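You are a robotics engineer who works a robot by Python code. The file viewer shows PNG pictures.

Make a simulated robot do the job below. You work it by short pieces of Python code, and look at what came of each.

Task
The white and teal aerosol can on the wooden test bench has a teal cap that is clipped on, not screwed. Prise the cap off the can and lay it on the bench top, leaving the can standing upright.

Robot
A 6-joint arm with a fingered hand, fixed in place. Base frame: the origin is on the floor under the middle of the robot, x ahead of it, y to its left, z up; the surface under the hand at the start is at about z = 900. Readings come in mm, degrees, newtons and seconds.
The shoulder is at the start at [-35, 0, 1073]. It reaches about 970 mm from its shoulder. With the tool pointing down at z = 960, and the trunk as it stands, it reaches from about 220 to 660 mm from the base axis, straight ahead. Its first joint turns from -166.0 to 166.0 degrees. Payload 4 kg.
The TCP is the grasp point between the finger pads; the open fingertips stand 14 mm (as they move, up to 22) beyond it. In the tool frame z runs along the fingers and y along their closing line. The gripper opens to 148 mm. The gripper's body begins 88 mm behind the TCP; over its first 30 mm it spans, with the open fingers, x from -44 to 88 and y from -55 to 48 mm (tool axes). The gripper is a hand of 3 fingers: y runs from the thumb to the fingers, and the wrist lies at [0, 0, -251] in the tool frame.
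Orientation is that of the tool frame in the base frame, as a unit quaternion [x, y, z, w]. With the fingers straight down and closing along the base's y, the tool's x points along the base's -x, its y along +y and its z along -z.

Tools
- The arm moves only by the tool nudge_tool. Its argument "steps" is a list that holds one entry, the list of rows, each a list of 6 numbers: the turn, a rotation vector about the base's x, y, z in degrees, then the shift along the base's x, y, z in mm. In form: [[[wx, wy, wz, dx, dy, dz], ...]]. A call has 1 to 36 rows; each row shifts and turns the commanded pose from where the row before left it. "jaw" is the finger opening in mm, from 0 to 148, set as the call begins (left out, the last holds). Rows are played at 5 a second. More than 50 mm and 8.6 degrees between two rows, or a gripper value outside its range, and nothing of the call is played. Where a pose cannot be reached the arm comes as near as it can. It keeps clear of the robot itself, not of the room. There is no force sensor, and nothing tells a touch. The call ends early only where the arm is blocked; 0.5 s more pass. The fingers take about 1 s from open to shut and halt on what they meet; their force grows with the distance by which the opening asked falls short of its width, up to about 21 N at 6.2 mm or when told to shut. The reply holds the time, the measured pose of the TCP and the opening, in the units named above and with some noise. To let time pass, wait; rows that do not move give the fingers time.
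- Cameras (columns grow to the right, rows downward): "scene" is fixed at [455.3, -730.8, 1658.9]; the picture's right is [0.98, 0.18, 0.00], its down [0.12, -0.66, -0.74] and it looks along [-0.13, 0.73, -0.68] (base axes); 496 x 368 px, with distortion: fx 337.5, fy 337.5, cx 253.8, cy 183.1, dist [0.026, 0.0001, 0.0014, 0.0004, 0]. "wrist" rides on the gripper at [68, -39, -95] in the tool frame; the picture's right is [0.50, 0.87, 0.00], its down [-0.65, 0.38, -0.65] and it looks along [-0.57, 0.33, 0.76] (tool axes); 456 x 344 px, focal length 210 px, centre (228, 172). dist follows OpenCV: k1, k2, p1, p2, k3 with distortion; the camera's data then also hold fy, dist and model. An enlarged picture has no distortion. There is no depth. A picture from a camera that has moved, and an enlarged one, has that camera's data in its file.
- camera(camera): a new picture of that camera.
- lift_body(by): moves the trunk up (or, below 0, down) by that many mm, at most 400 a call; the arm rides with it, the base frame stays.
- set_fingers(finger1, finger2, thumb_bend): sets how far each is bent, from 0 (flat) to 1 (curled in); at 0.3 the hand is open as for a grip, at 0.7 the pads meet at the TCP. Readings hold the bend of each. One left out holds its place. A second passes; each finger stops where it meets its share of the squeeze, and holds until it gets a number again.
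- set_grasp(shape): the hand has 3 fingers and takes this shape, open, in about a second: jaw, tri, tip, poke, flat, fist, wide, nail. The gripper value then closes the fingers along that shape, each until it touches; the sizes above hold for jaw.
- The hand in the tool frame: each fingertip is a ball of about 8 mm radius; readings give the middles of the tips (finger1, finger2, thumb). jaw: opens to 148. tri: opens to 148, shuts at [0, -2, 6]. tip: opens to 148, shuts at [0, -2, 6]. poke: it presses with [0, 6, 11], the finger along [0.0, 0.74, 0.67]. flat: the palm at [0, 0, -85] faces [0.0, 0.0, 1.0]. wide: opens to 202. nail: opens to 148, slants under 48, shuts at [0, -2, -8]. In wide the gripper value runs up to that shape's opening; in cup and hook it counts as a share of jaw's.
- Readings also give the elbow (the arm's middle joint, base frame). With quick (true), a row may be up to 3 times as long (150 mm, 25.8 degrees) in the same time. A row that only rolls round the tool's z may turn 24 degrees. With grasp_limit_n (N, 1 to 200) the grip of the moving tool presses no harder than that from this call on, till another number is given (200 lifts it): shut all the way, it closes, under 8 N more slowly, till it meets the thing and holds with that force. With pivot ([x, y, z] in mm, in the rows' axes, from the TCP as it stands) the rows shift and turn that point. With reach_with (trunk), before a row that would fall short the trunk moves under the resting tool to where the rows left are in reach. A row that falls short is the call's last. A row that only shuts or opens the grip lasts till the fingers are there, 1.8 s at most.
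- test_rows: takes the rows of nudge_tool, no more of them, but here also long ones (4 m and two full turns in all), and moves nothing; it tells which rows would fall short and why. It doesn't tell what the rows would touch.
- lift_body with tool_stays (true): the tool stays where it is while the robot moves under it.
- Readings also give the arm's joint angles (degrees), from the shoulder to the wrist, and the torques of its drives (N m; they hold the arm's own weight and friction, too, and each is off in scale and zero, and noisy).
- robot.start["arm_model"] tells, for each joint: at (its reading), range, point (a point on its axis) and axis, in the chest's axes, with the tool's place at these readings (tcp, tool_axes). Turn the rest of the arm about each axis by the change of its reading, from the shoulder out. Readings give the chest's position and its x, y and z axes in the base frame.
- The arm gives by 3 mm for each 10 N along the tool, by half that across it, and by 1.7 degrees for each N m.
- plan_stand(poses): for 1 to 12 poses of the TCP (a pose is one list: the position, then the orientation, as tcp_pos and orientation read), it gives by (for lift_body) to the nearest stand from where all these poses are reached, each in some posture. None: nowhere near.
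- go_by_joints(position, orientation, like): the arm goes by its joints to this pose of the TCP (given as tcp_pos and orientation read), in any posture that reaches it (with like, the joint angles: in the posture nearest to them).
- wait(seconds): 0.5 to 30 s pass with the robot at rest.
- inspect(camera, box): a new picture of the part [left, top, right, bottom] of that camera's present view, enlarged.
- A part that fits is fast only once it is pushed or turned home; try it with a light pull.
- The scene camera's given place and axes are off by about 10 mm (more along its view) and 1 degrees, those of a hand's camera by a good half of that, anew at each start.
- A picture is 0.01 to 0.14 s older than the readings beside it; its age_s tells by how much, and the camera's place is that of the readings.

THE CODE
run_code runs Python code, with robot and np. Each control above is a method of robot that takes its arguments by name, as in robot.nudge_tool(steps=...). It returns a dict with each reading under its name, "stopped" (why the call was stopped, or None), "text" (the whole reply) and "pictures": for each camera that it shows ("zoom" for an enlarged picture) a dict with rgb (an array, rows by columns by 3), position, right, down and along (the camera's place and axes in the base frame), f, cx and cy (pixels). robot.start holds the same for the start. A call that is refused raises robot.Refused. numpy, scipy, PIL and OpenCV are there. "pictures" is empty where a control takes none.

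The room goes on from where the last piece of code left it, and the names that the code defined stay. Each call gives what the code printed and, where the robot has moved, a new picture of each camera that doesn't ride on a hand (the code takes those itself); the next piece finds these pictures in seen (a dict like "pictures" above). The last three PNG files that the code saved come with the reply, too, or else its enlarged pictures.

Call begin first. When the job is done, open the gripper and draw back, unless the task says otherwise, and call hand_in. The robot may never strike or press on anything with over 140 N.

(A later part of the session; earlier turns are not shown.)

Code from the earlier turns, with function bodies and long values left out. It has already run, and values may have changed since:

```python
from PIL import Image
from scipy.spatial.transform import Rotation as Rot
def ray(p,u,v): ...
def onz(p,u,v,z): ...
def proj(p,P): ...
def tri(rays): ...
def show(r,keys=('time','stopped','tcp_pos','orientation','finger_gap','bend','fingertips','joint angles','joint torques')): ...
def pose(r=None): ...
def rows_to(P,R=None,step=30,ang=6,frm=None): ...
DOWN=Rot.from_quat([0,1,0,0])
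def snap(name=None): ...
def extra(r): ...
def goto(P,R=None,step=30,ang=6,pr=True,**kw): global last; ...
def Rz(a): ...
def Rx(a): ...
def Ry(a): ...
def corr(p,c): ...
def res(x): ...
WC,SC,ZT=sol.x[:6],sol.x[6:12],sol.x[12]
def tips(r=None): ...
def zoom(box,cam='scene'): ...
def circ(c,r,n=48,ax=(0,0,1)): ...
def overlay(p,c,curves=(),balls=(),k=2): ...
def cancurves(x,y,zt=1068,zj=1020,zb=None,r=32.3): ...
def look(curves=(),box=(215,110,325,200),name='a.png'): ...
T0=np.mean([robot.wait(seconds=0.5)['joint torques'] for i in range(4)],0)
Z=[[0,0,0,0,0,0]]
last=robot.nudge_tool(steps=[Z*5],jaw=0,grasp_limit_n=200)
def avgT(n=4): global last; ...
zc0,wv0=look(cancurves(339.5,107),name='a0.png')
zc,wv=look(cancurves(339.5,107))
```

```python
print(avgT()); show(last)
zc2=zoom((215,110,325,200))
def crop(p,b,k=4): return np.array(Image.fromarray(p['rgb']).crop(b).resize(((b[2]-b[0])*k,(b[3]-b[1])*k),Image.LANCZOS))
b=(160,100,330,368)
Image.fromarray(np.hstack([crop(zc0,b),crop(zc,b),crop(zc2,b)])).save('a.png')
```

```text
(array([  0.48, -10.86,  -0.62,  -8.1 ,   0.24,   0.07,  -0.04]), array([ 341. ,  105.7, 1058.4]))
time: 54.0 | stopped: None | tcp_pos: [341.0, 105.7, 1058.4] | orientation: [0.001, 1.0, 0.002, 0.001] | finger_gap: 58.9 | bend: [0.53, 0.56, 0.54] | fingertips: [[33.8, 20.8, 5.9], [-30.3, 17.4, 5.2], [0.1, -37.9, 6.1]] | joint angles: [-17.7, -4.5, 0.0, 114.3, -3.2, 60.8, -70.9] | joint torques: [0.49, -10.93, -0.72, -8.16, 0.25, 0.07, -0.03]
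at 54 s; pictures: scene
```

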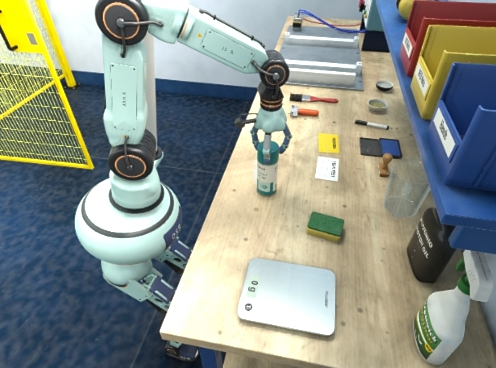

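View /workdir/runs/start0/a.png

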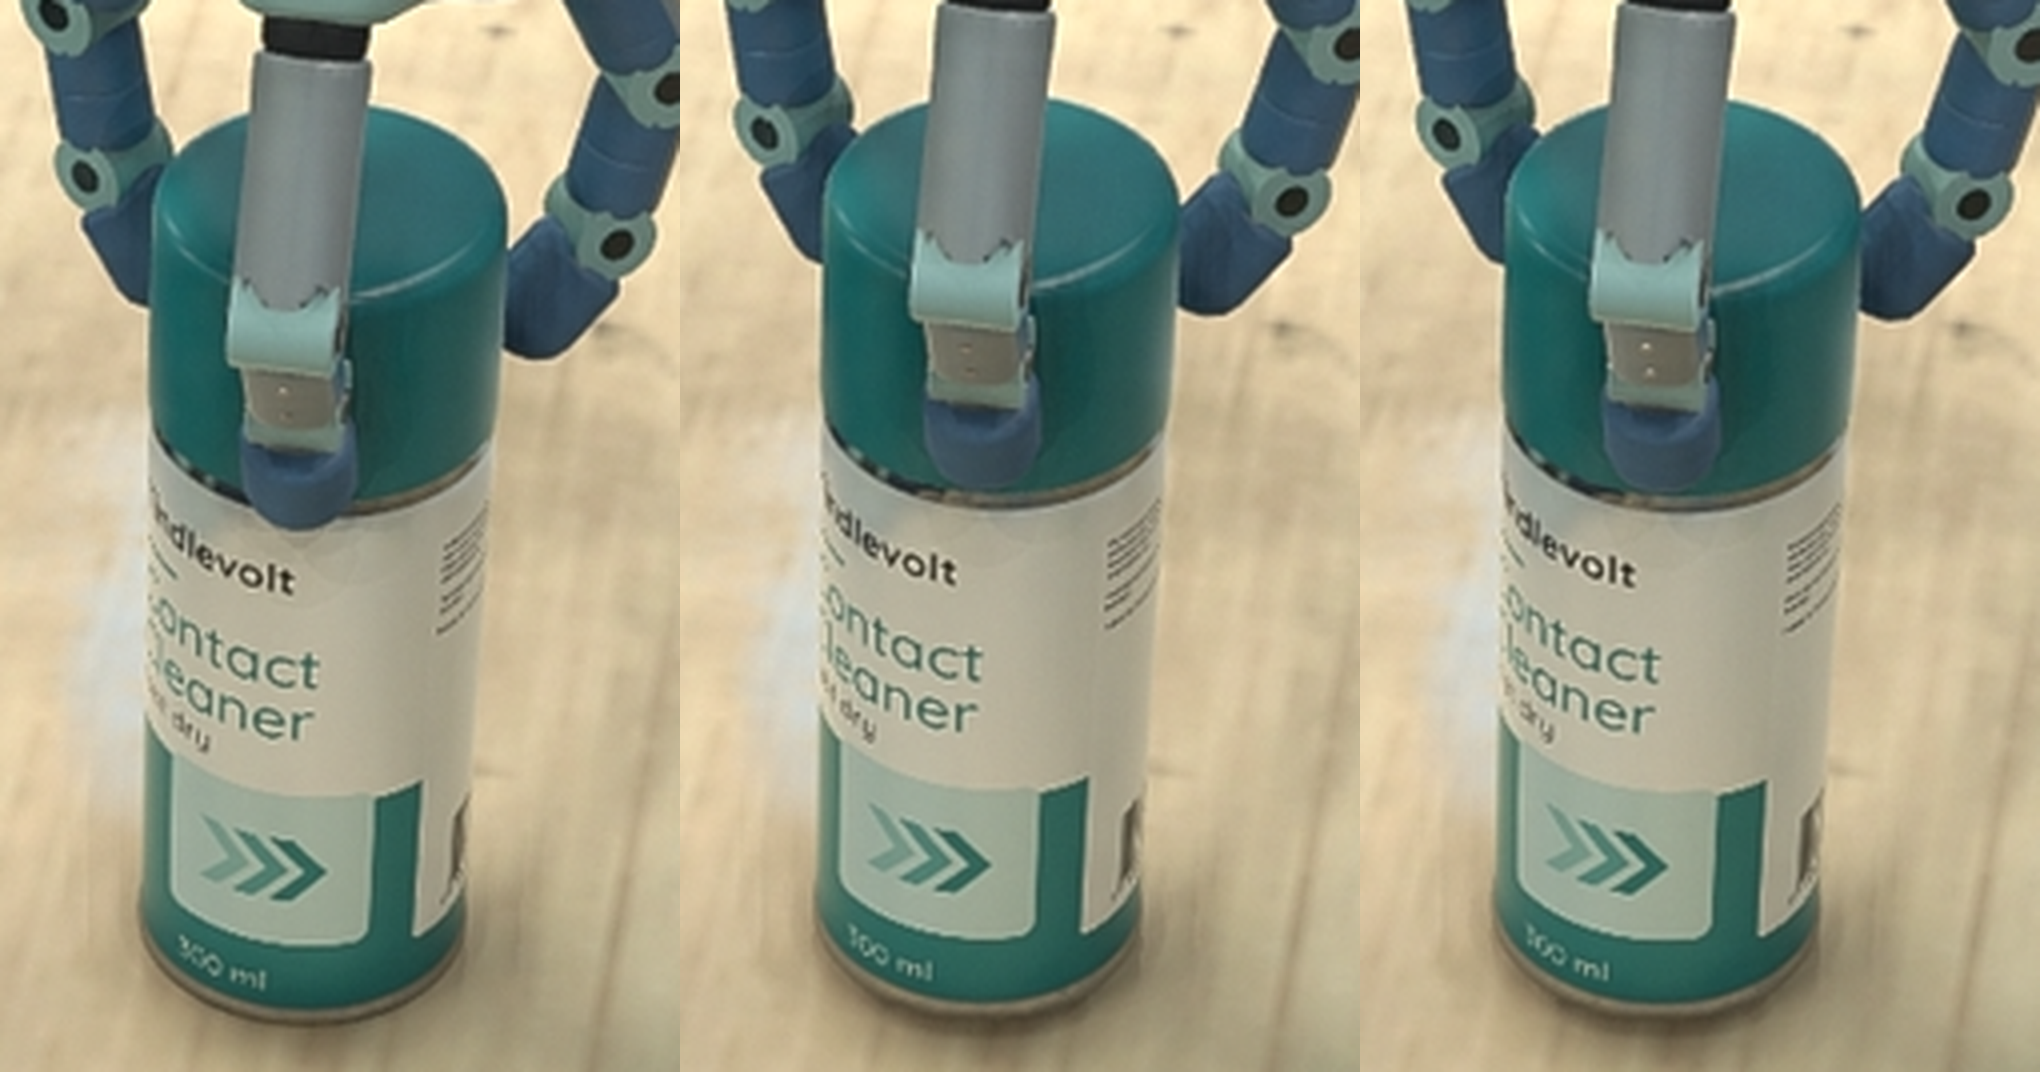

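```python
goto([339.5,107,1053],DOWN,step=1.5); print(avgT(2))
last=robot.nudge_tool(steps=[Z*4],jaw=85); show(last); print(avgT(3))
goto([338,107.5,1041],DOWN,step=4); print(avgT(3))
last=robot.nudge_tool(steps=[Z*8],jaw=0,grasp_limit_n=200); show(last); print(extra(last)); print(avgT(3)); print(tips())
zc0,wv0=look(cancurves(339.5,107),name='a0.png')
for zz in (1044,1047,1050):
    goto([338,107.5,zz],DOWN,step=1.5); print(avgT(2))
show(last)
zc,wv=look(cancurves(339.5,107))
```

```text
tcp [ 340.5  106.8 1055.6] err [ 1.  -0.2  2.6] [ 0.2 -0.1 -0.1] gap 59.3 J [-17.7, -4.3, 0.0, 114.5, -3.2, 60.4, -70.8] T [0.29, -10.05, -0.52, -7.49, 0.1, 0.04, 0.01] []
(array([  0.68, -10.07,  -0.62,  -7.46,   0.19,   0.02,  -0.03]), array([ 340.6,  106.8, 1055.6]))
time: 57.5 | stopped: None | tcp_pos: [340.6, 106.7, 1053.4] | orientation: [0.001, 1.0, 0.002, 0.001] | finger_gap: 84.9 | bend: [0.47, 0.47, 0.47] | fingertips: [[43.7, 25.8, 6.2], [-44.5, 24.3, 6.3], [0.0, -51.2, 5.9]] | joint angles: [-17.7, -4.2, 0.0, 114.6, -3.2, 60.2, -70.9] | joint torques: [0.47, -9.71, -0.48, -7.12, 0.24, 0.08, -0.05]
(array([ 0.52, -9.81, -0.64, -7.14,  0.25,  0.07, -0.03]), array([ 340.6,  106.7, 1053.4]))
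tcp [ 340.1  104.9 1042.8] err [ 2.1 -2.6  1.8] [ 0.2 -0.1 -0.1] gap 84.9 J [-17.6, -3.7, 0.0, 116.1, -3.2, 58.3, -70.8] T [0.74, -9.8, -0.6, -6.88, 0.23, -0.03, -0.03] []
(array([ 0.49, -9.91, -0.63, -7.06,  0.24,  0.06, -0.01]), array([ 340.2,  104.9, 1043.1]))
time: 64.1 | stopped: None | tcp_pos: [340.2, 104.8, 1042.7] | orientation: [0.001, 1.0, 0.002, 0.001] | finger_gap: 58.8 | bend: [0.53, 0.55, 0.54] | fingertips: [[34.4, 19.5, 5.6], [-30.7, 17.8, 5.3], [-0.3, -36.9, 6.1]] | joint angles: [-17.6, -3.7, 0.0, 116.1, -3.3, 58.2, -70.8] | joint torques: [0.36, -10.13, -0.61, -7.57, 0.33, 0.0, -0.03]
[]
(array([  0.34, -10.36,  -0.55,  -7.4 ,   0.33,   0.05,  -0.03]), array([ 340.3,  104.9, 1042.7]))
[[ 305.9502817   124.49113085 1037.10943254]
 [ 371.04602692  122.65948884 1037.532565  ]
 [ 340.53857117   68.02415546 1036.45298688]]
tcp [ 339.   106.  1044.3] err [ 1.  -1.5  0.3] [ 0.2 -0.2 -0.1] gap 58.8 J [-17.6, -3.9, 0.0, 116.0, -3.2, 58.5, -70.8] T [0.39, -10.67, -0.66, -8.26, 0.24, 0.12, -0.02] []
(array([  0.38, -10.92,  -0.54,  -8.1 ,   0.24,   0.07,  -0.04]), array([ 339. ,  106. , 1044.2]))
tcp [ 340.2  106.9 1047.9] err [ 2.2 -0.6  0.9] [ 0.2 -0.2 -0.1] gap 59.0 J [-17.6, -4.1, 0.0, 115.7, -3.2, 59.0, -70.8] T [0.44, -11.19, -0.61, -8.27, 0.26, 0.16, -0.03] []
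(array([  0.42, -10.87,  -0.61,  -8.04,   0.25,   0.08,  -0.02]), array([ 340.2,  106.9, 1047.8]))
tcp [ 339.9  105.9 1050.1] err [ 1.9 -1.6  0.1] [ 0.2 -0.1 -0.1] gap 59.0 J [-17.7, -4.2, 0.0, 115.3, -3.2, 59.5, -70.8] T [0.39, -11.19, -0.51, -8.36, 0.25, 0.13, -0.02] []
(array([  0.52, -10.9 ,  -0.62,  -8.12,   0.26,   0.07,  -0.02]), array([ 340.,  106., 1050.]))
time: 70.8 | stopped: None | tcp_pos: [339.9, 106.0, 1050.0] | orientation: [0.001, 1.0, 0.002, 0.001] | finger_gap: 59.0 | bend: [0.53, 0.55, 0.54] | fingertips: [[34.6, 20.3, 5.3], [-31.0, 18.2, 4.8], [-0.3, -38.3, 5.2]] | joint angles: [-17.7, -4.2, 0.0, 115.3, -3.2, 59.5, -70.8] | joint torques: [0.51, -11.0, -0.58, -8.13, 0.27, 0.08, -0.02]
at 71 s; pictures: scene, a0.png, a.png
```

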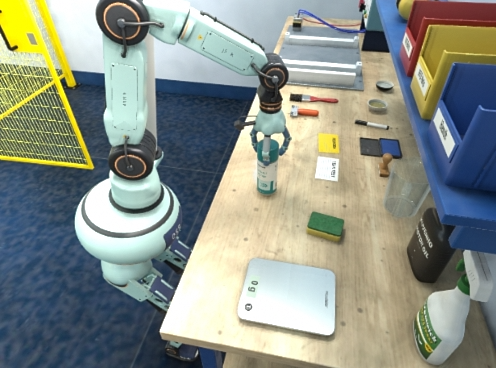

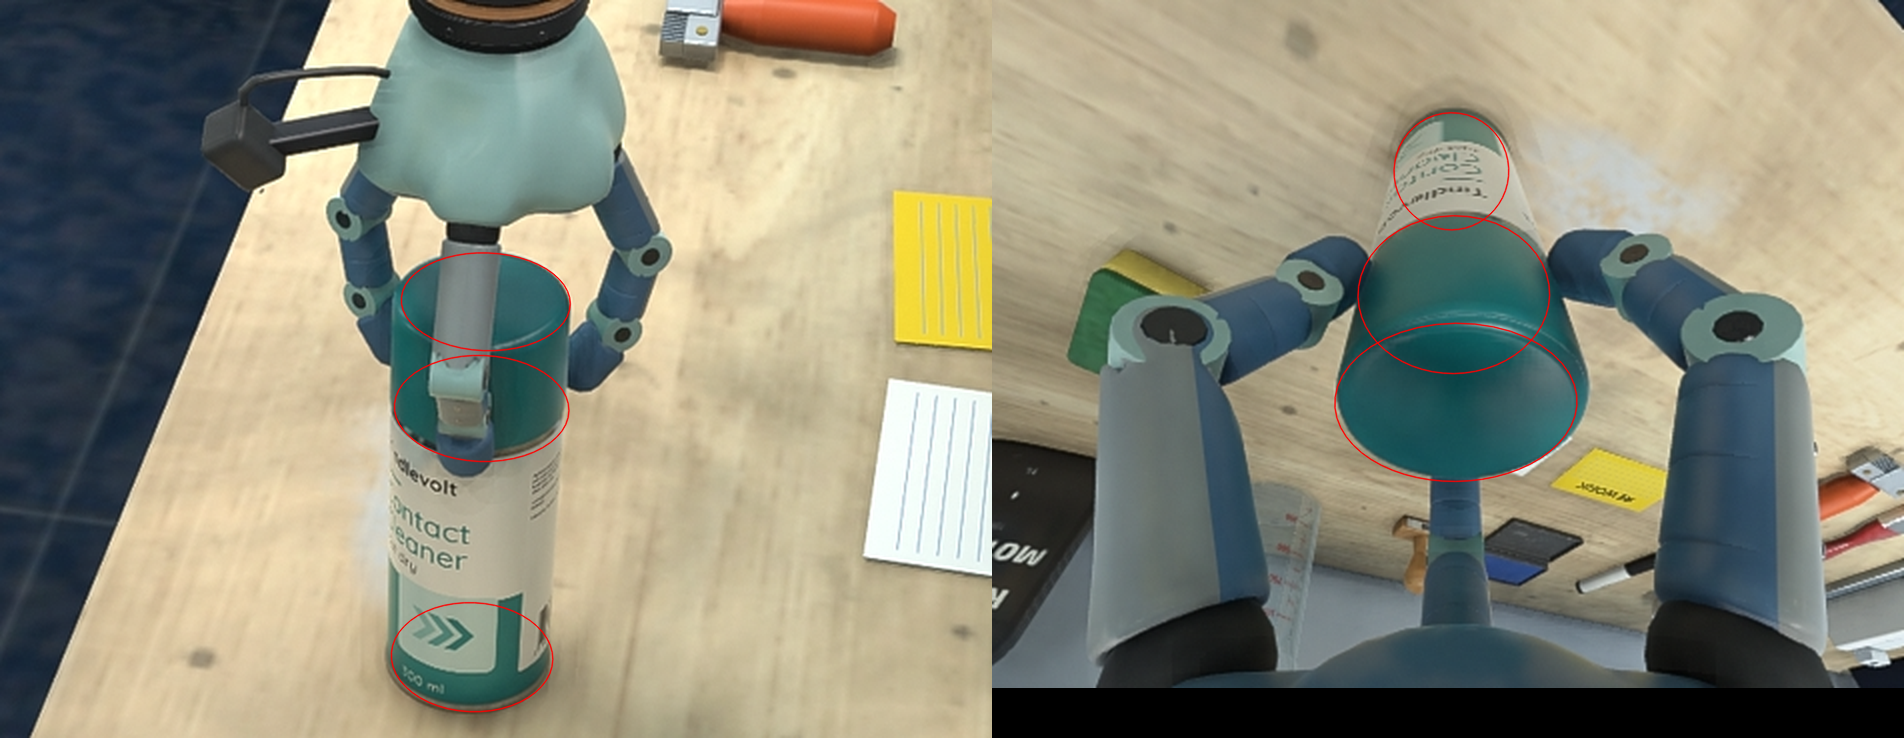

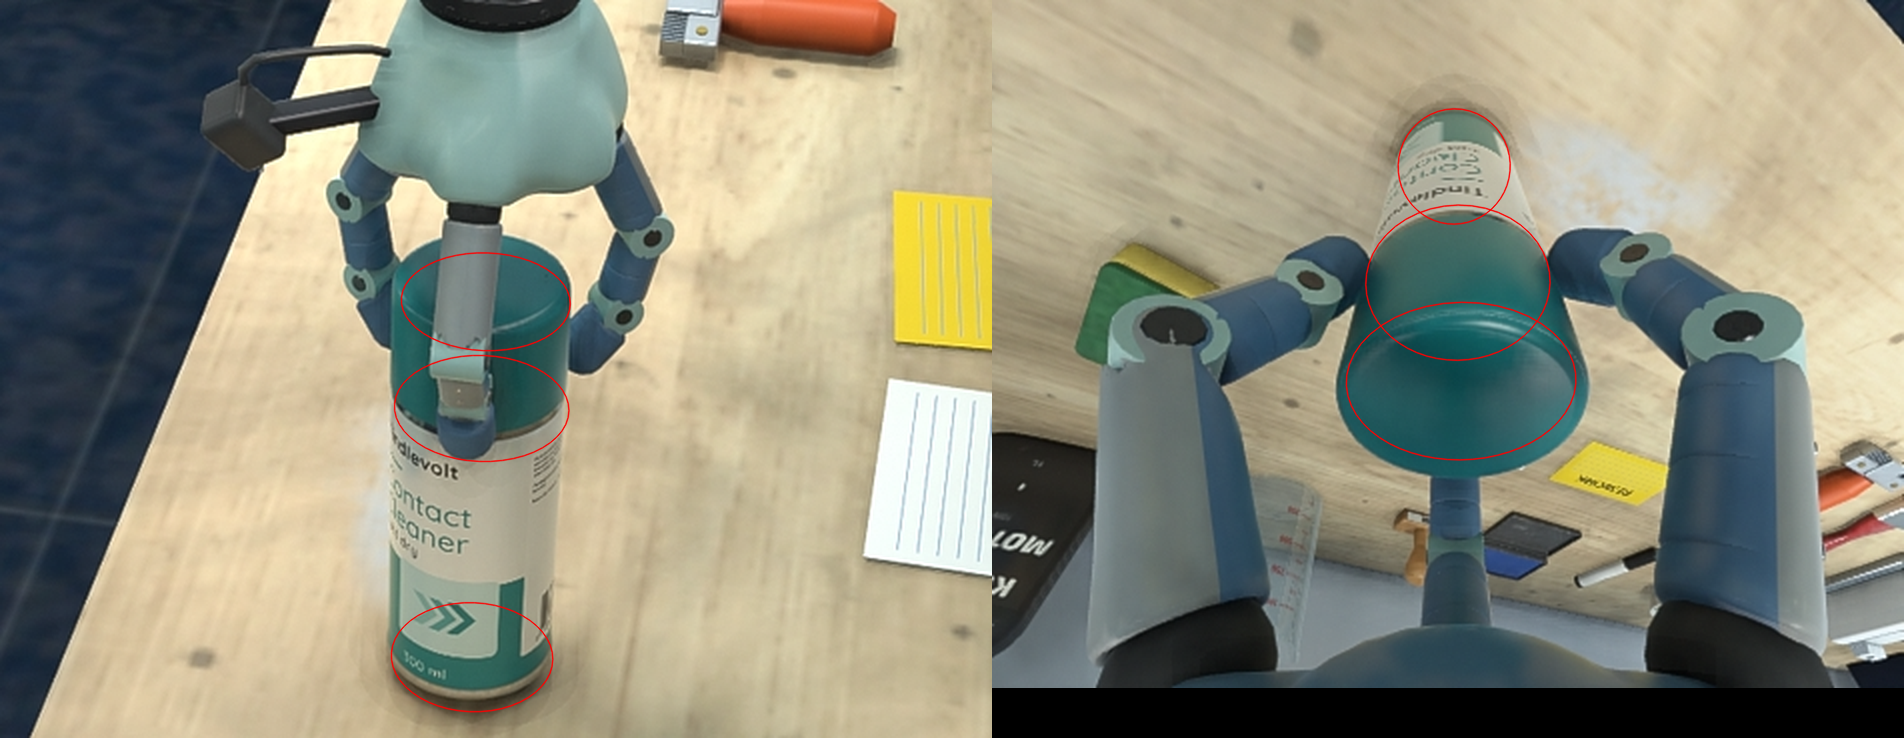

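```python
AM=robot.start['arm_model']
def fk(r):
    q=np.array(r['joint angles'])-np.array(AM['at'])
    R=np.eye(3); t=np.zeros(3); pts=[];axs=[];Ts=[]
    C=np.array(r['chest axes']).T; c=np.array(r['chest position'])
    for i in range(7):
        a=np.array(AM['axis'][i]); p=np.array(AM['point'][i])
        pts.append(C@(R@p+t)+c); axs.append(C@R@a)
        if np.linalg.norm(a)>0:
            Ri=Rot.from_rotvec(a/np.linalg.norm(a)*q[i],degrees=True).as_matrix()
            t=R@(p-Ri@p)+t; R=R@Ri
        Ts.append(C@R)
    return np.array(pts),np.array(axs),C@(R@np.array(AM['tcp'])+t)+c,Ts
IDX=[0,1,3,4,5,6]
SIG=np.array([0.12,0.15,0.15,0.04,0.04,0.02])
def wrench(dT,r=None,at=None):
    r=r or last
    pts,axs,tcp,_=fk(r)
    at=tcp if at is None else at
    J=np.array([np.r_[np.cross(axs[i],(at-pts[i])/1000),axs[i]] for i in IDX])
    return np.linalg.solve(J,-np.array(dT)[IDX])   # wrench of the room on the tool, at 'at'
print(fk(last)[2],last['tcp_pos'])
TB=np.array([0.49,-9.87,-0.6,-7.1,0.24,0.065,-0.025])
np.set_printoptions(suppress=True,precision=2,linewidth=200)
def meas(n=3):
    T,P=avgT(n); w=wrench(T-TB)
    print('P',P,'gap',last['finger_gap'],'F',np.round(w[:3],1),'M',np.round(w[3:],2),'dT',np.round(T-TB,2),'tips',last['fingertips'])
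    return w
meas()
for zz in (1044,1041,1039.5,1038,1036.5):
    goto([338,107.5,zz],DOWN,step=1.5,pr=False); meas()
zc,wv=look(cancurves(339.5,107))
```

```text
[ 340.54057951  106.69572123 1049.07731608] [339.9, 106.0, 1050.0]
P [ 339.9  106.  1050. ] gap 59.0 F [-0.5  0.  -2.9] M [ 0.   -0.13  0.  ] dT [ 0.01 -1.03  0.02 -1.    0.    0.01  0.01] tips [[34.6, 20.3, 5.3], [-31.0, 18.2, 4.8], [-0.3, -38.3, 5.2]]
P [ 339.8  106.6 1045.7] gap 59.3 F [-0.5 -0.  -2.8] M [-0.   -0.13 -0.01] dT [ 0.   -0.97  0.   -0.96  0.   -0.01 -0.  ] tips [[34.4, 18.5, 5.5], [-30.8, 18.4, 4.8], [-0.3, -38.3, 5.2]]
P [ 339.1  107.6 1041.3] gap 59.3 F [-0.1  0.  -3.1] M [-0.   -0.04 -0.01] dT [-0.04 -1.17  0.01 -0.97  0.    0.02 -0.  ] tips [[34.4, 18.5, 5.5], [-30.9, 17.0, 5.1], [-0.3, -38.3, 5.2]]
P [ 339.3  107.7 1040.7] gap 59.3 F [1.3 0.9 1.4] M [-0.08  0.13 -0.  ] dT [ 0.2   0.43  0.07  0.9  -0.06  0.24 -0.  ] tips [[34.4, 18.5, 5.5], [-30.8, 17.6, 4.6], [-0.3, -38.3, 5.2]]
P [ 339.1  106.9 1041.7] gap 59.7 F [1.3 0.7 4.6] M [-0.09  0.21 -0.  ] dT [ 0.19  1.59 -0.04  1.79 -0.04  0.14 -0.  ] tips [[34.4, 18.5, 5.5], [-31.0, 18.3, 5.4], [-0.3, -38.3, 5.2]]
P [ 339.6  107.  1041.5] gap 59.8 F [-0.7  0.6  7.4] M [-0.15  0.19 -0.02] dT [ 0.38  2.61 -0.03  1.87 -0.12 -0.34 -0.02] tips [[34.4, 18.5, 5.5], [-31.0, 18.3, 5.4], [-0.3, -38.3, 5.2]]
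at 83 s; pictures: scene, a.png
```

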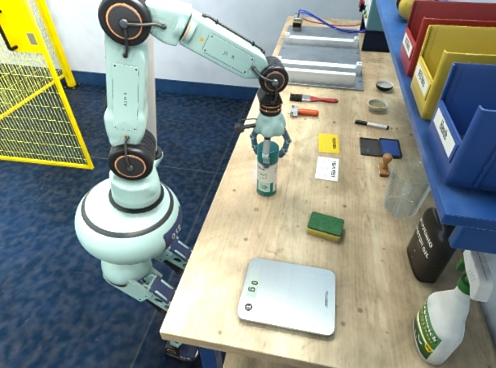

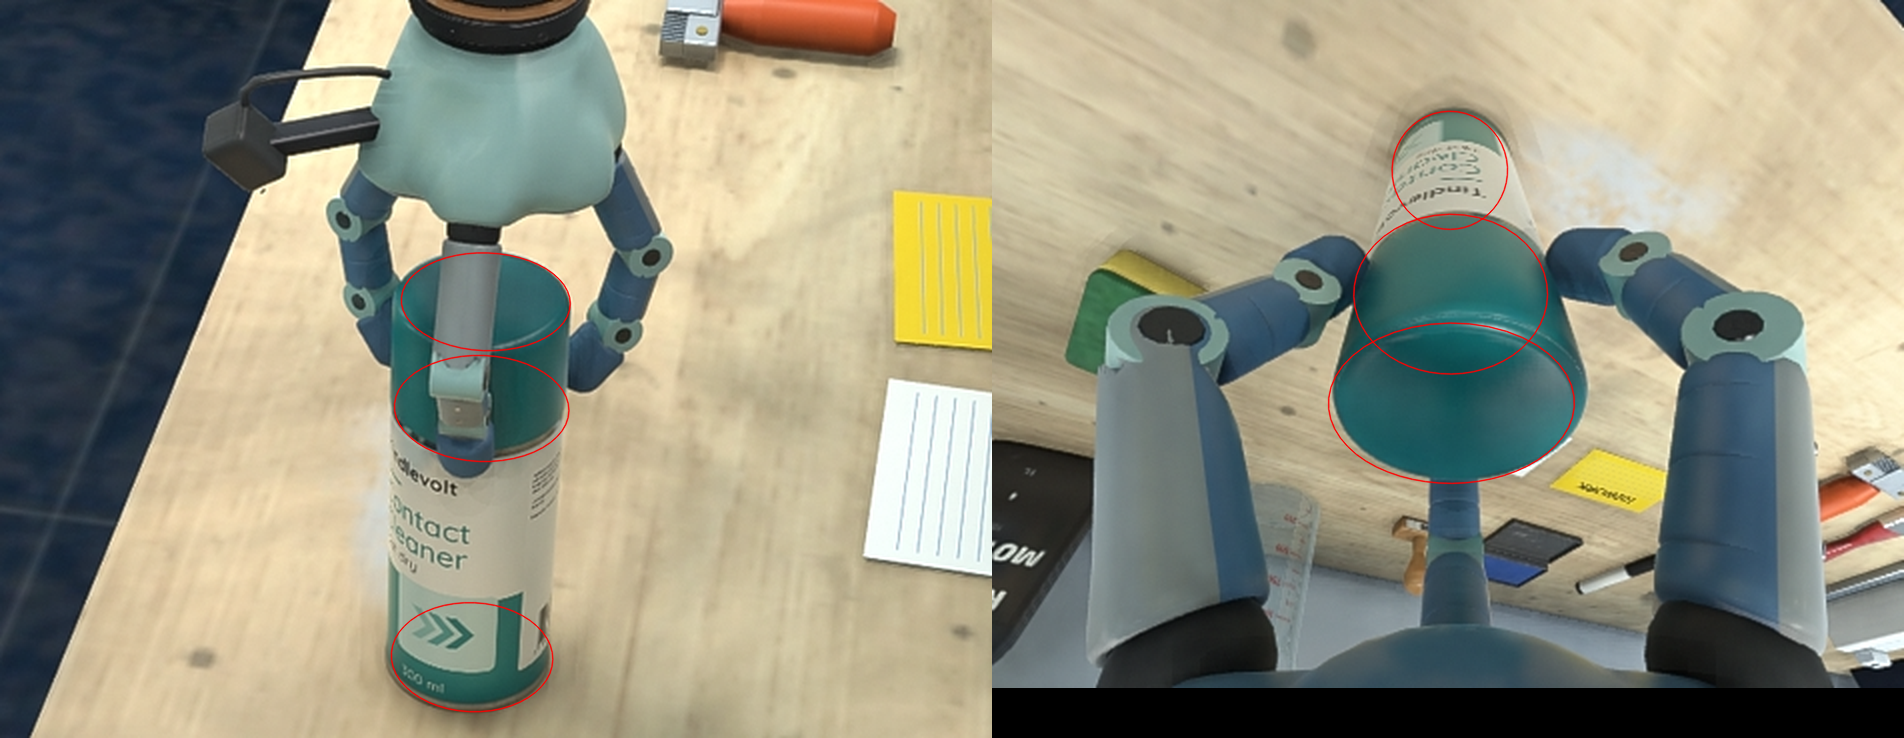

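```python
for zz in (1035,1033.5,1032,1030.5,1029):
    goto([338,107.5,zz],DOWN,step=1.5,pr=False); w=meas(2)
    if last['tcp_pos'][2]<1038 or w[2]>25: break
zc,wv=look(cancurves(339.5,107))
```

```text
P [ 339.4  107.  1041.3] gap 60.0 F [0.9 0.5 9.9] M [-0.06  0.4   0.01] dT [ 0.28  3.47  0.01  3.09 -0.11 -0.15  0.01] tips [[34.4, 18.5, 5.5], [-31.8, 17.6, 4.4], [-0.3, -38.3, 5.2]]
P [ 339.5  107.8 1040. ] gap 60.0 F [ 1.   2.5 14.4] M [-0.14  0.5   0.01] dT [ 1.08  5.09 -0.07  4.65 -0.47 -0.06  0.01] tips [[34.4, 18.5, 5.5], [-30.4, 18.3, 5.7], [-0.3, -38.3, 5.2]]
P [ 339.5  107.7 1039.7] gap 60.1 F [ 1.4  0.4 17.3] M [-0.16  0.51  0.05] dT [ 0.33  6.23  0.02  5.48  0.02 -0.15  0.04] tips [[34.3, 20.0, 4.8], [-30.4, 18.3, 5.7], [0.6, -37.0, 4.9]]
P [ 340.   107.8 1039.5] gap 60.1 F [-0.2  0.5 19.6] M [-0.23  0.55 -0.01] dT [ 0.51  7.03 -0.04  5.54 -0.1  -0.57 -0.02] tips [[34.3, 20.0, 4.8], [-30.4, 18.3, 5.7], [0.6, -37.0, 4.9]]
P [ 339.7  106.3 1040.3] gap 60.2 F [ 1.6  2.2 24. ] M [-0.26  0.83 -0.02] dT [ 1.03  8.51 -0.06  7.52 -0.38 -0.26 -0.02] tips [[34.3, 20.0, 4.8], [-29.9, 17.4, 4.9], [-0.5, -35.9, 6.0]]
at 90 s; pictures: scene, a.png
```

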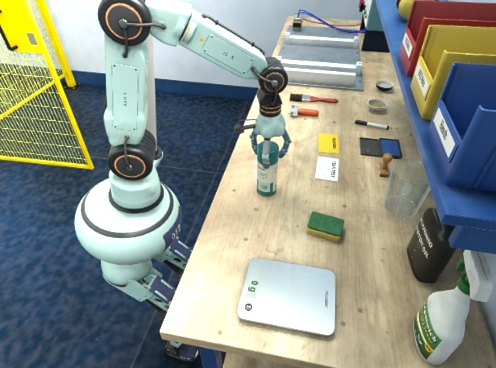

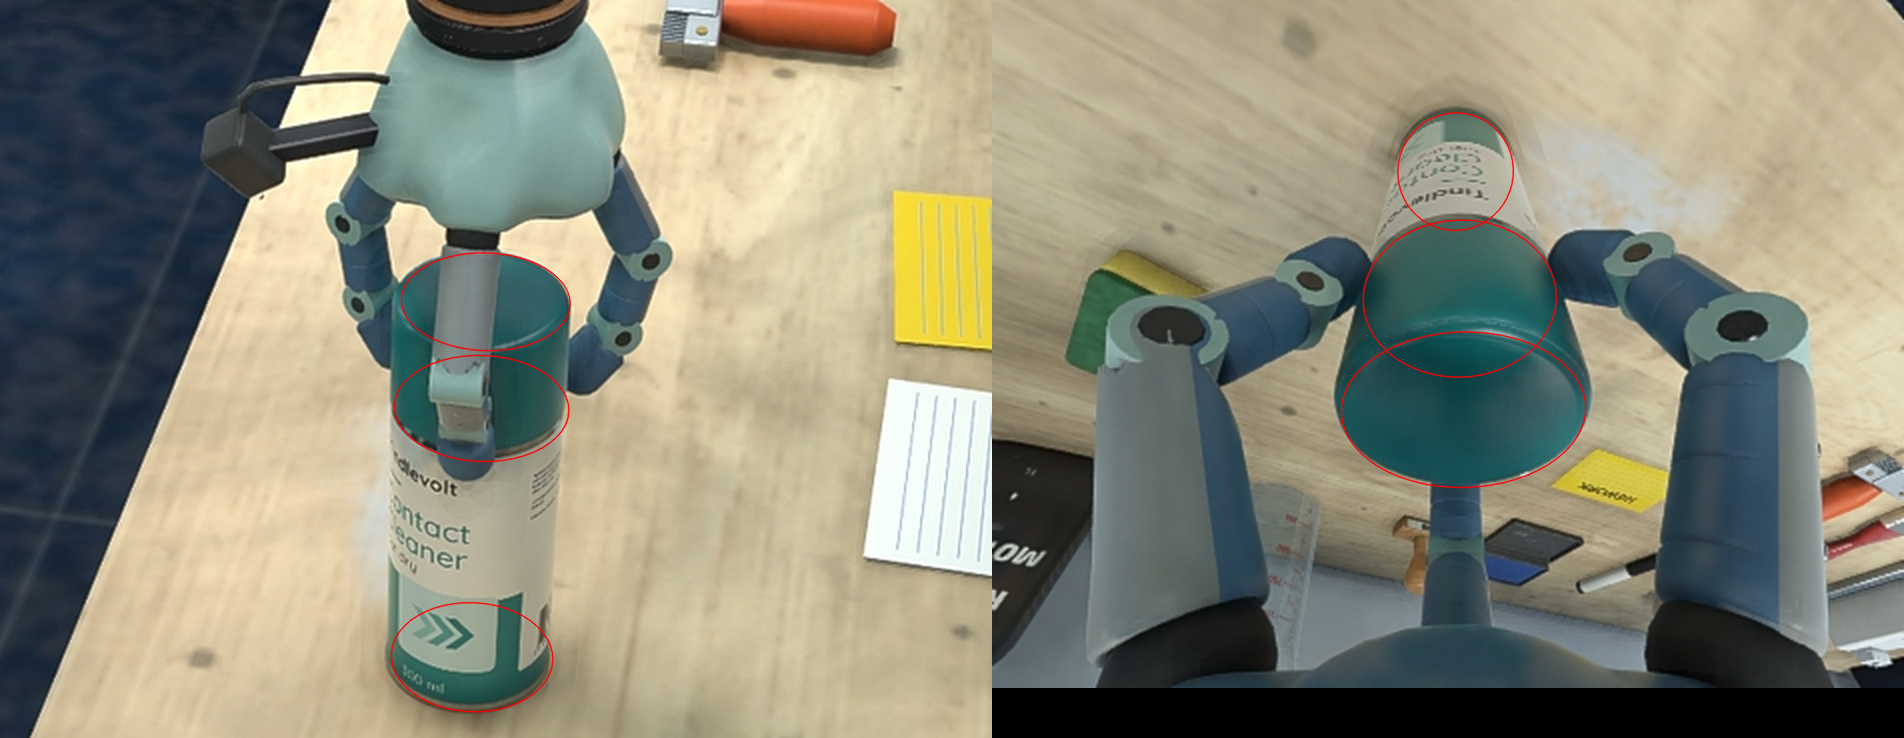

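```python
goto([338,107.5,1034],DOWN,step=2,pr=False); meas(2)
P0=np.array([338,107.5,1034.]); H=np.array([338,107.5-32,1034-18.])
def lever(a,dz=0,dy=0):
    R=Rx(a); return goto(H+R.apply(P0-H)+[0,dy,dz],R*DOWN,step=2,ang=0.75,pr=False)
def ang(): return np.round((pose()[1]*DOWN.inv()).as_rotvec(degrees=True),1)
tl=[]
for a in (1.5,3,4.5,6):
    lever(a); print(a,ang(),end=' '); w=meas(2); tl.append(zoom((235,120,305,200))['rgb'])
Image.fromarray(np.hstack(tl)).save('t.png')
zc,wv=look(cancurves(338,107))
```

```text
P [ 339.2  105.4 1040.6] gap 60.2 F [ 2.7  0.8 10.7] M [-0.09  0.31  0.01] dT [ 0.18  3.94 -0.04  4.18  0.02  0.4   0.01] tips [[34.3, 20.0, 4.8], [-31.3, 18.1, 4.9], [-0.1, -36.8, 5.5]]
1.5 [ 1.4 -0.3 -0.2] P [ 340.   104.6 1040.8] gap 60.2 F [ 1.1  1.1 10. ] M [-0.29  0.28  0.01] dT [ 0.45  3.57  0.    3.34 -0.04  0.02  0.01] tips [[34.3, 20.0, 4.8], [-31.3, 18.1, 4.9], [-0.3, -36.6, 5.7]]
3 [ 2.4 -0.2 -0.2] P [ 339.5  104.6 1041.2] gap 60.2 F [1.3 0.1 7.6] M [-0.38  0.11  0.01] dT [-0.02  2.79  0.    2.72  0.28  0.14  0.01] tips [[34.3, 20.0, 4.8], [-31.3, 18.1, 4.9], [-0.3, -36.6, 5.7]]
4.5 [ 3.7 -0.2 -0.1] P [ 338.9  103.8 1041.2] gap 60.2 F [ 0.7 -0.7  7.3] M [-0.6   0.07  0.03] dT [-0.27  2.65  0.05  2.31  0.57 -0.06  0.02] tips [[34.3, 20.0, 4.8], [-31.3, 18.1, 4.9], [-0.3, -36.6, 5.7]]
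6 [ 4.8  0.1 -0.1] P [ 339.1  101.8 1042.2] gap 60.5 F [ 0.6 -2.1  4.9] M [-0.68  0.01  0.02] dT [-0.85  1.76 -0.12  1.45  0.94 -0.1   0.02] tips [[33.8, 20.7, 4.8], [-30.6, 18.9, 5.0], [-0.3, -36.6, 5.7]]
at 99 s; pictures: scene, t.png, a.png
```

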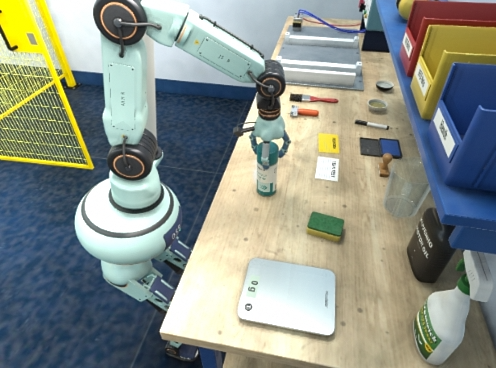

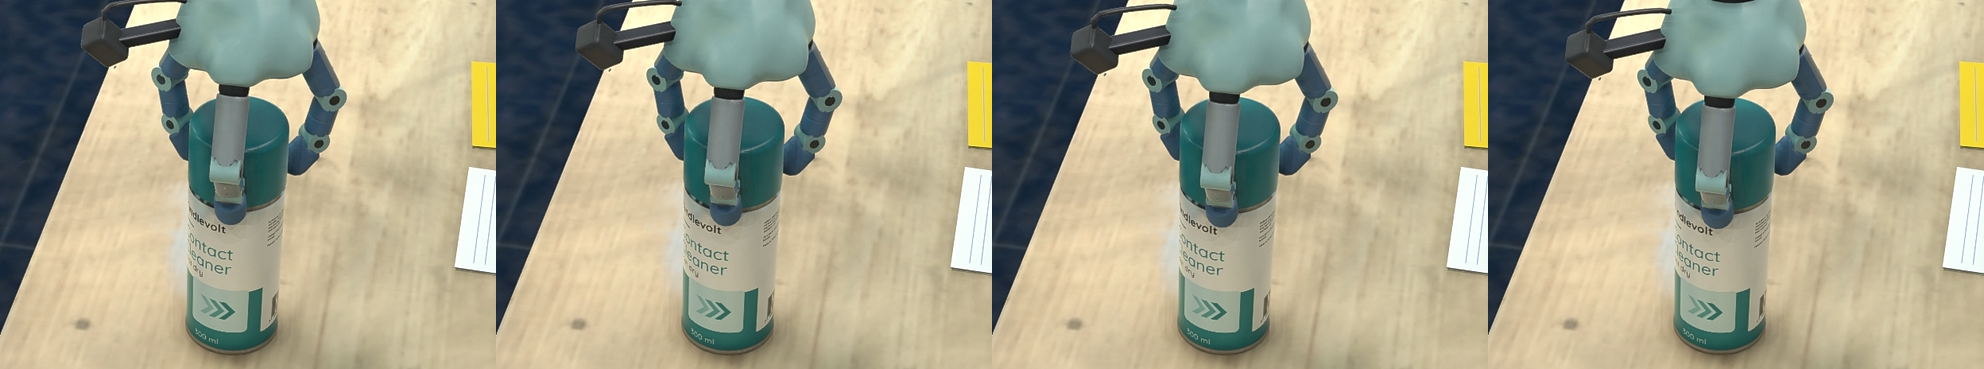

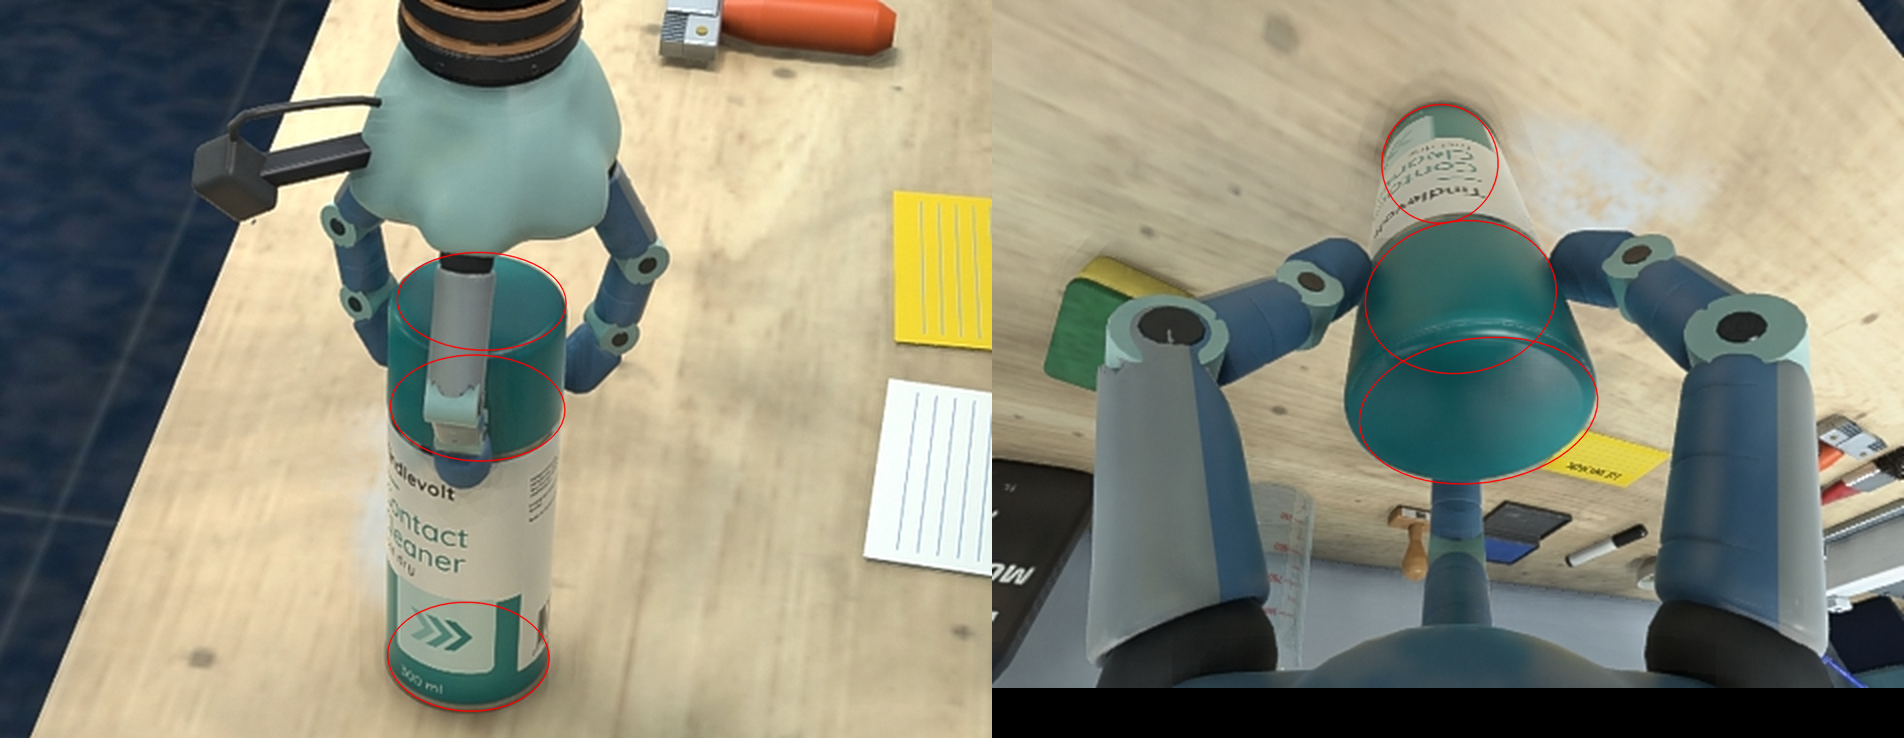

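```python
tl=[]; prev=0.68
for a,dz,dy in ((6,-3,0),(7,-3.5,1),(8,-4,2),(9,-4.5,3)):
    lever(a,dz,dy); print(a,ang(),end=' '); w=meas(2); tl.append(robot.camera(camera='wrist')['pictures']['wrist']['rgb'])
    if -w[3]<prev-0.25: print('drop'); break
    prev=-w[3]
Image.fromarray(np.hstack(tl)).save('t.png')
zc,wv=look(cancurves(338,107))
```

```text
6 [ 4.8  0.  -0.1] P [ 338.7  103.1 1040.6] gap 60.6 F [ 0.3 -0.9  9.6] M [-0.82 -0.01  0.  ] dT [-0.32  3.55 -0.03  2.92  0.7  -0.08  0.01] tips [[33.8, 20.4, 6.2], [-30.2, 18.5, 5.0], [0.6, -36.1, 5.2]]
7 [ 5.7 -0.2 -0.1] P [ 338.6  103.2 1040.4] gap 60.6 F [ 0.8 -1.4  9.8] M [-0.85  0.24  0.05] dT [-0.54  3.4  -0.06  2.9   0.79 -0.2   0.02] tips [[33.8, 20.4, 6.2], [-30.2, 18.5, 5.0], [0.6, -36.1, 5.2]]
8 [ 6.5 -0.1  0. ] P [ 339.1  104.  1040.5] gap 60.3 F [ 1.2 -1.2  9.7] M [-1.11  0.2   0.03] dT [-0.56  3.37 -0.12  3.01  0.94 -0.11  0.01] tips [[33.8, 20.4, 6.2], [-30.2, 18.5, 5.0], [0.6, -36.1, 5.2]]
9 [7.7 0.  0. ] P [ 339.4  104.  1040.2] gap 60.3 F [ 1.5 -0.3 12.2] M [-1.26  0.46  0.05] dT [-0.2   4.07 -0.08  3.74  0.72 -0.22 -0.02] tips [[34.5, 21.1, 4.7], [-31.1, 18.9, 4.8], [-0.2, -35.7, 4.8]]
at 106 s; pictures: scene, t.png, a.png
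```

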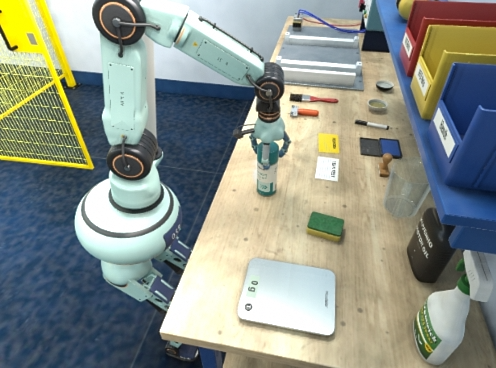

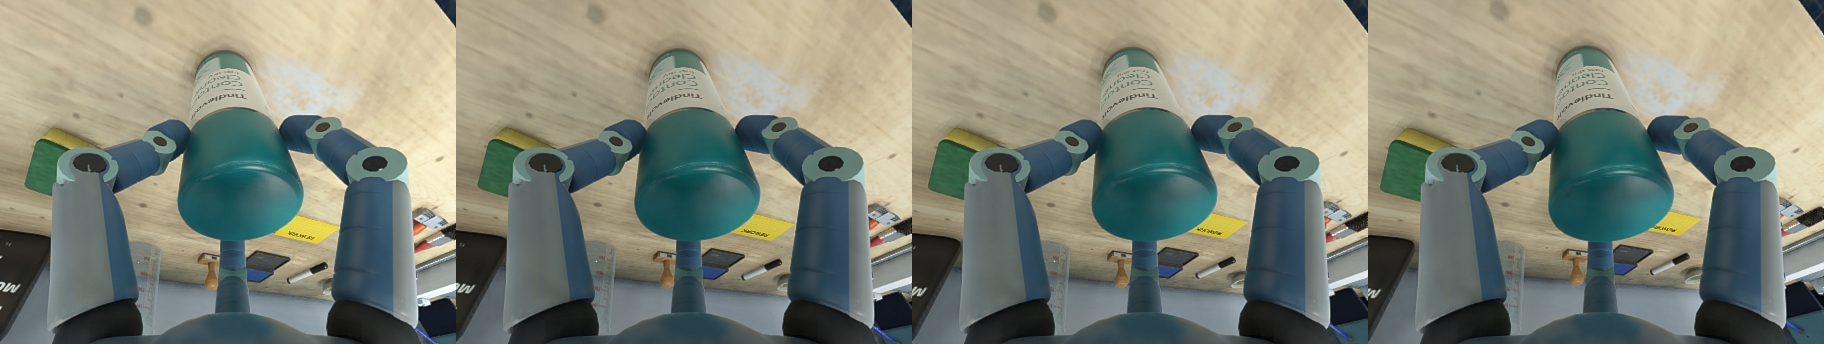

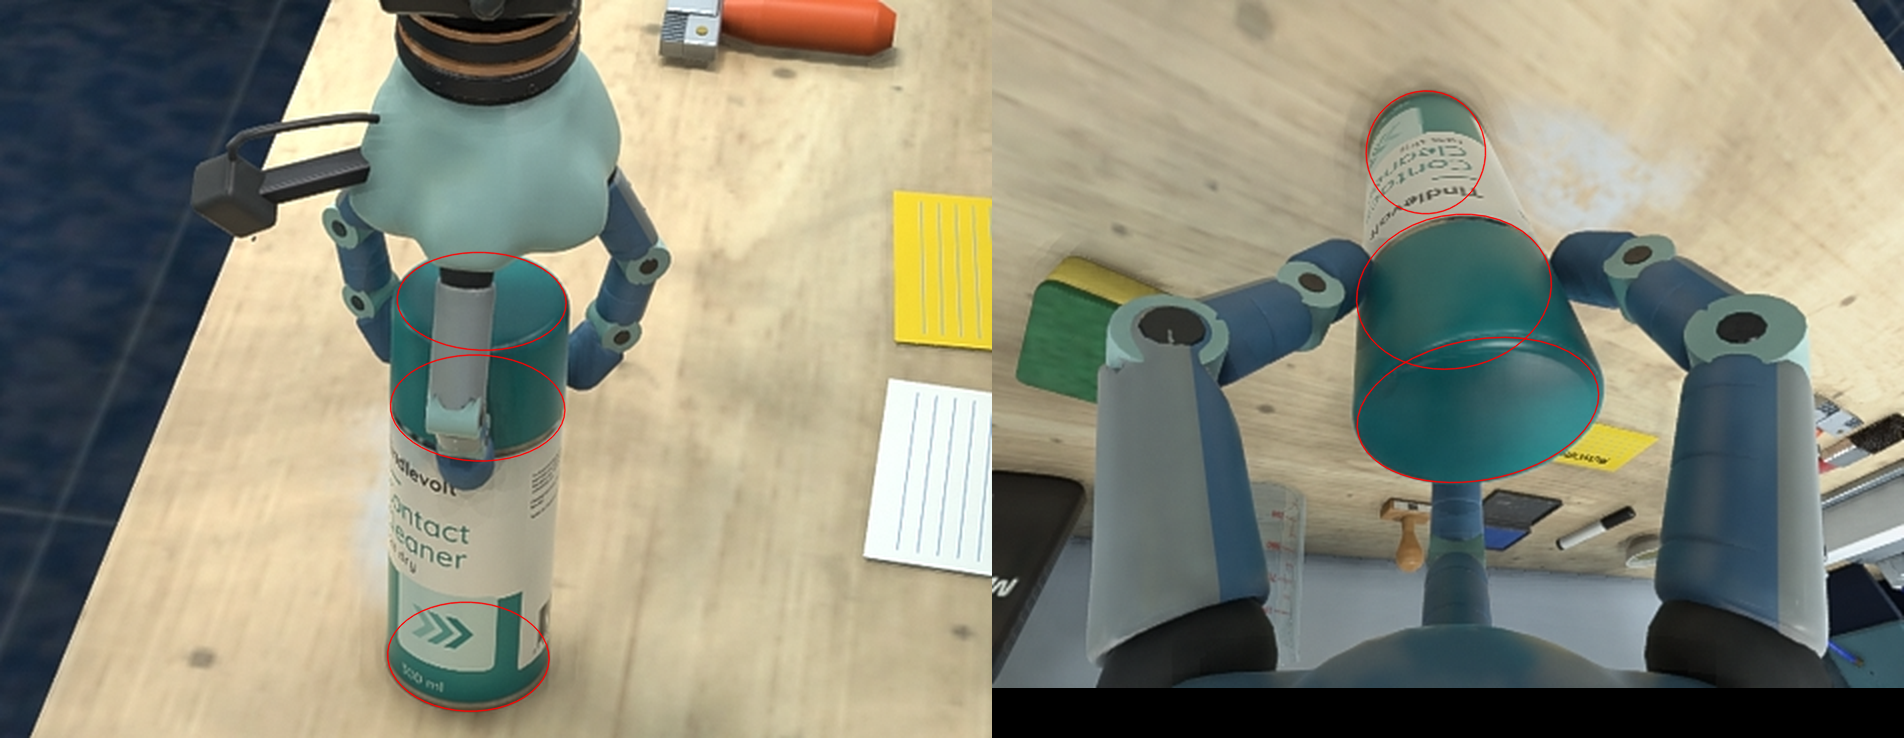

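```python
for a,dz,dy in ((6,-2,1),(4,1,0),(3,4,0)):
    lever(a,dz,dy); print(a,ang(),end=' '); w=meas(2)
last=robot.nudge_tool(steps=[Z*4],jaw=95); print(ang(),end=' '); meas(3)
GD=[]
def rec(n=3):
    T,P=avgT(n); GD.append((dict(last),T))
rec()
goto([338,107,1060],DOWN,step=8); rec()
goto([345,107,1130],DOWN,step=20,jaw=120); rec()
zc,wv=look(cancurves(338,107),box=(235,130,305,200))
```

```text
6 [ 5.6 -0.5  0.1] P [ 339.   104.2 1040.4] gap 59.0 F [0.9 1.3 9.5] M [-0.64  0.18  0.01] dT [ 0.45  3.41 -0.06  3.2   0.08  0.05 -0.  ] tips [[34.0, 19.8, 4.9], [-29.4, 18.9, 4.9], [-0.2, -35.7, 4.8]]
4 [ 4.  -0.2  0. ] P [ 338.   105.  1041.1] gap 58.4 F [1.3 1.4 4.5] M [-0.18  0.01  0.01] dT [ 0.44  1.71  0.04  1.98 -0.12  0.36  0.02] tips [[34.0, 19.8, 4.9], [-30.1, 17.8, 5.5], [-0.7, -36.1, 5.8]]
3 [ 2.9 -0.2  0. ] P [ 338.2  105.1 1041.4] gap 58.5 F [-0.1  0.6 -0.2] M [-0.11 -0.11 -0.  ] dT [ 0.21 -0.01 -0.06  0.02 -0.01  0.08  0.01] tips [[34.0, 19.8, 4.9], [-30.1, 17.8, 5.5], [-0.7, -36.0, 5.5]]
[ 3.1 -0.2  0. ] P [ 338.2  105.  1041.5] gap 95.3 F [-0.2  0.1  0.4] M [-0.1  -0.05  0.  ] dT [ 0.07  0.17 -0.02  0.07  0.05 -0.02  0.01] tips [[48.3, 27.8, 5.4], [-48.6, 27.3, 5.3], [0.1, -55.6, 6.1]]
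tcp [ 340.3  105.2 1062.1] err [ 2.3 -1.8  2.1] [ 0.2 -0.2  0. ] gap 95.3 J [-17.7, -5.0, 0.0, 114.3, -3.2, 61.2, -71.0] T [0.55, -9.34, -0.51, -6.89, 0.31, -0.02, -0.04] []
tcp [ 346.9  106.5 1132.6] err [ 1.9 -0.5  2.6] [ 0.2 -0.2  0. ] gap 120.0 J [-18.0, -7.0, 0.0, 104.3, -2.9, 73.1, -71.4] T [0.33, -9.03, -0.6, -7.29, 0.18, 0.0, -0.02] []
at 122 s; pictures: scene, a.png
```

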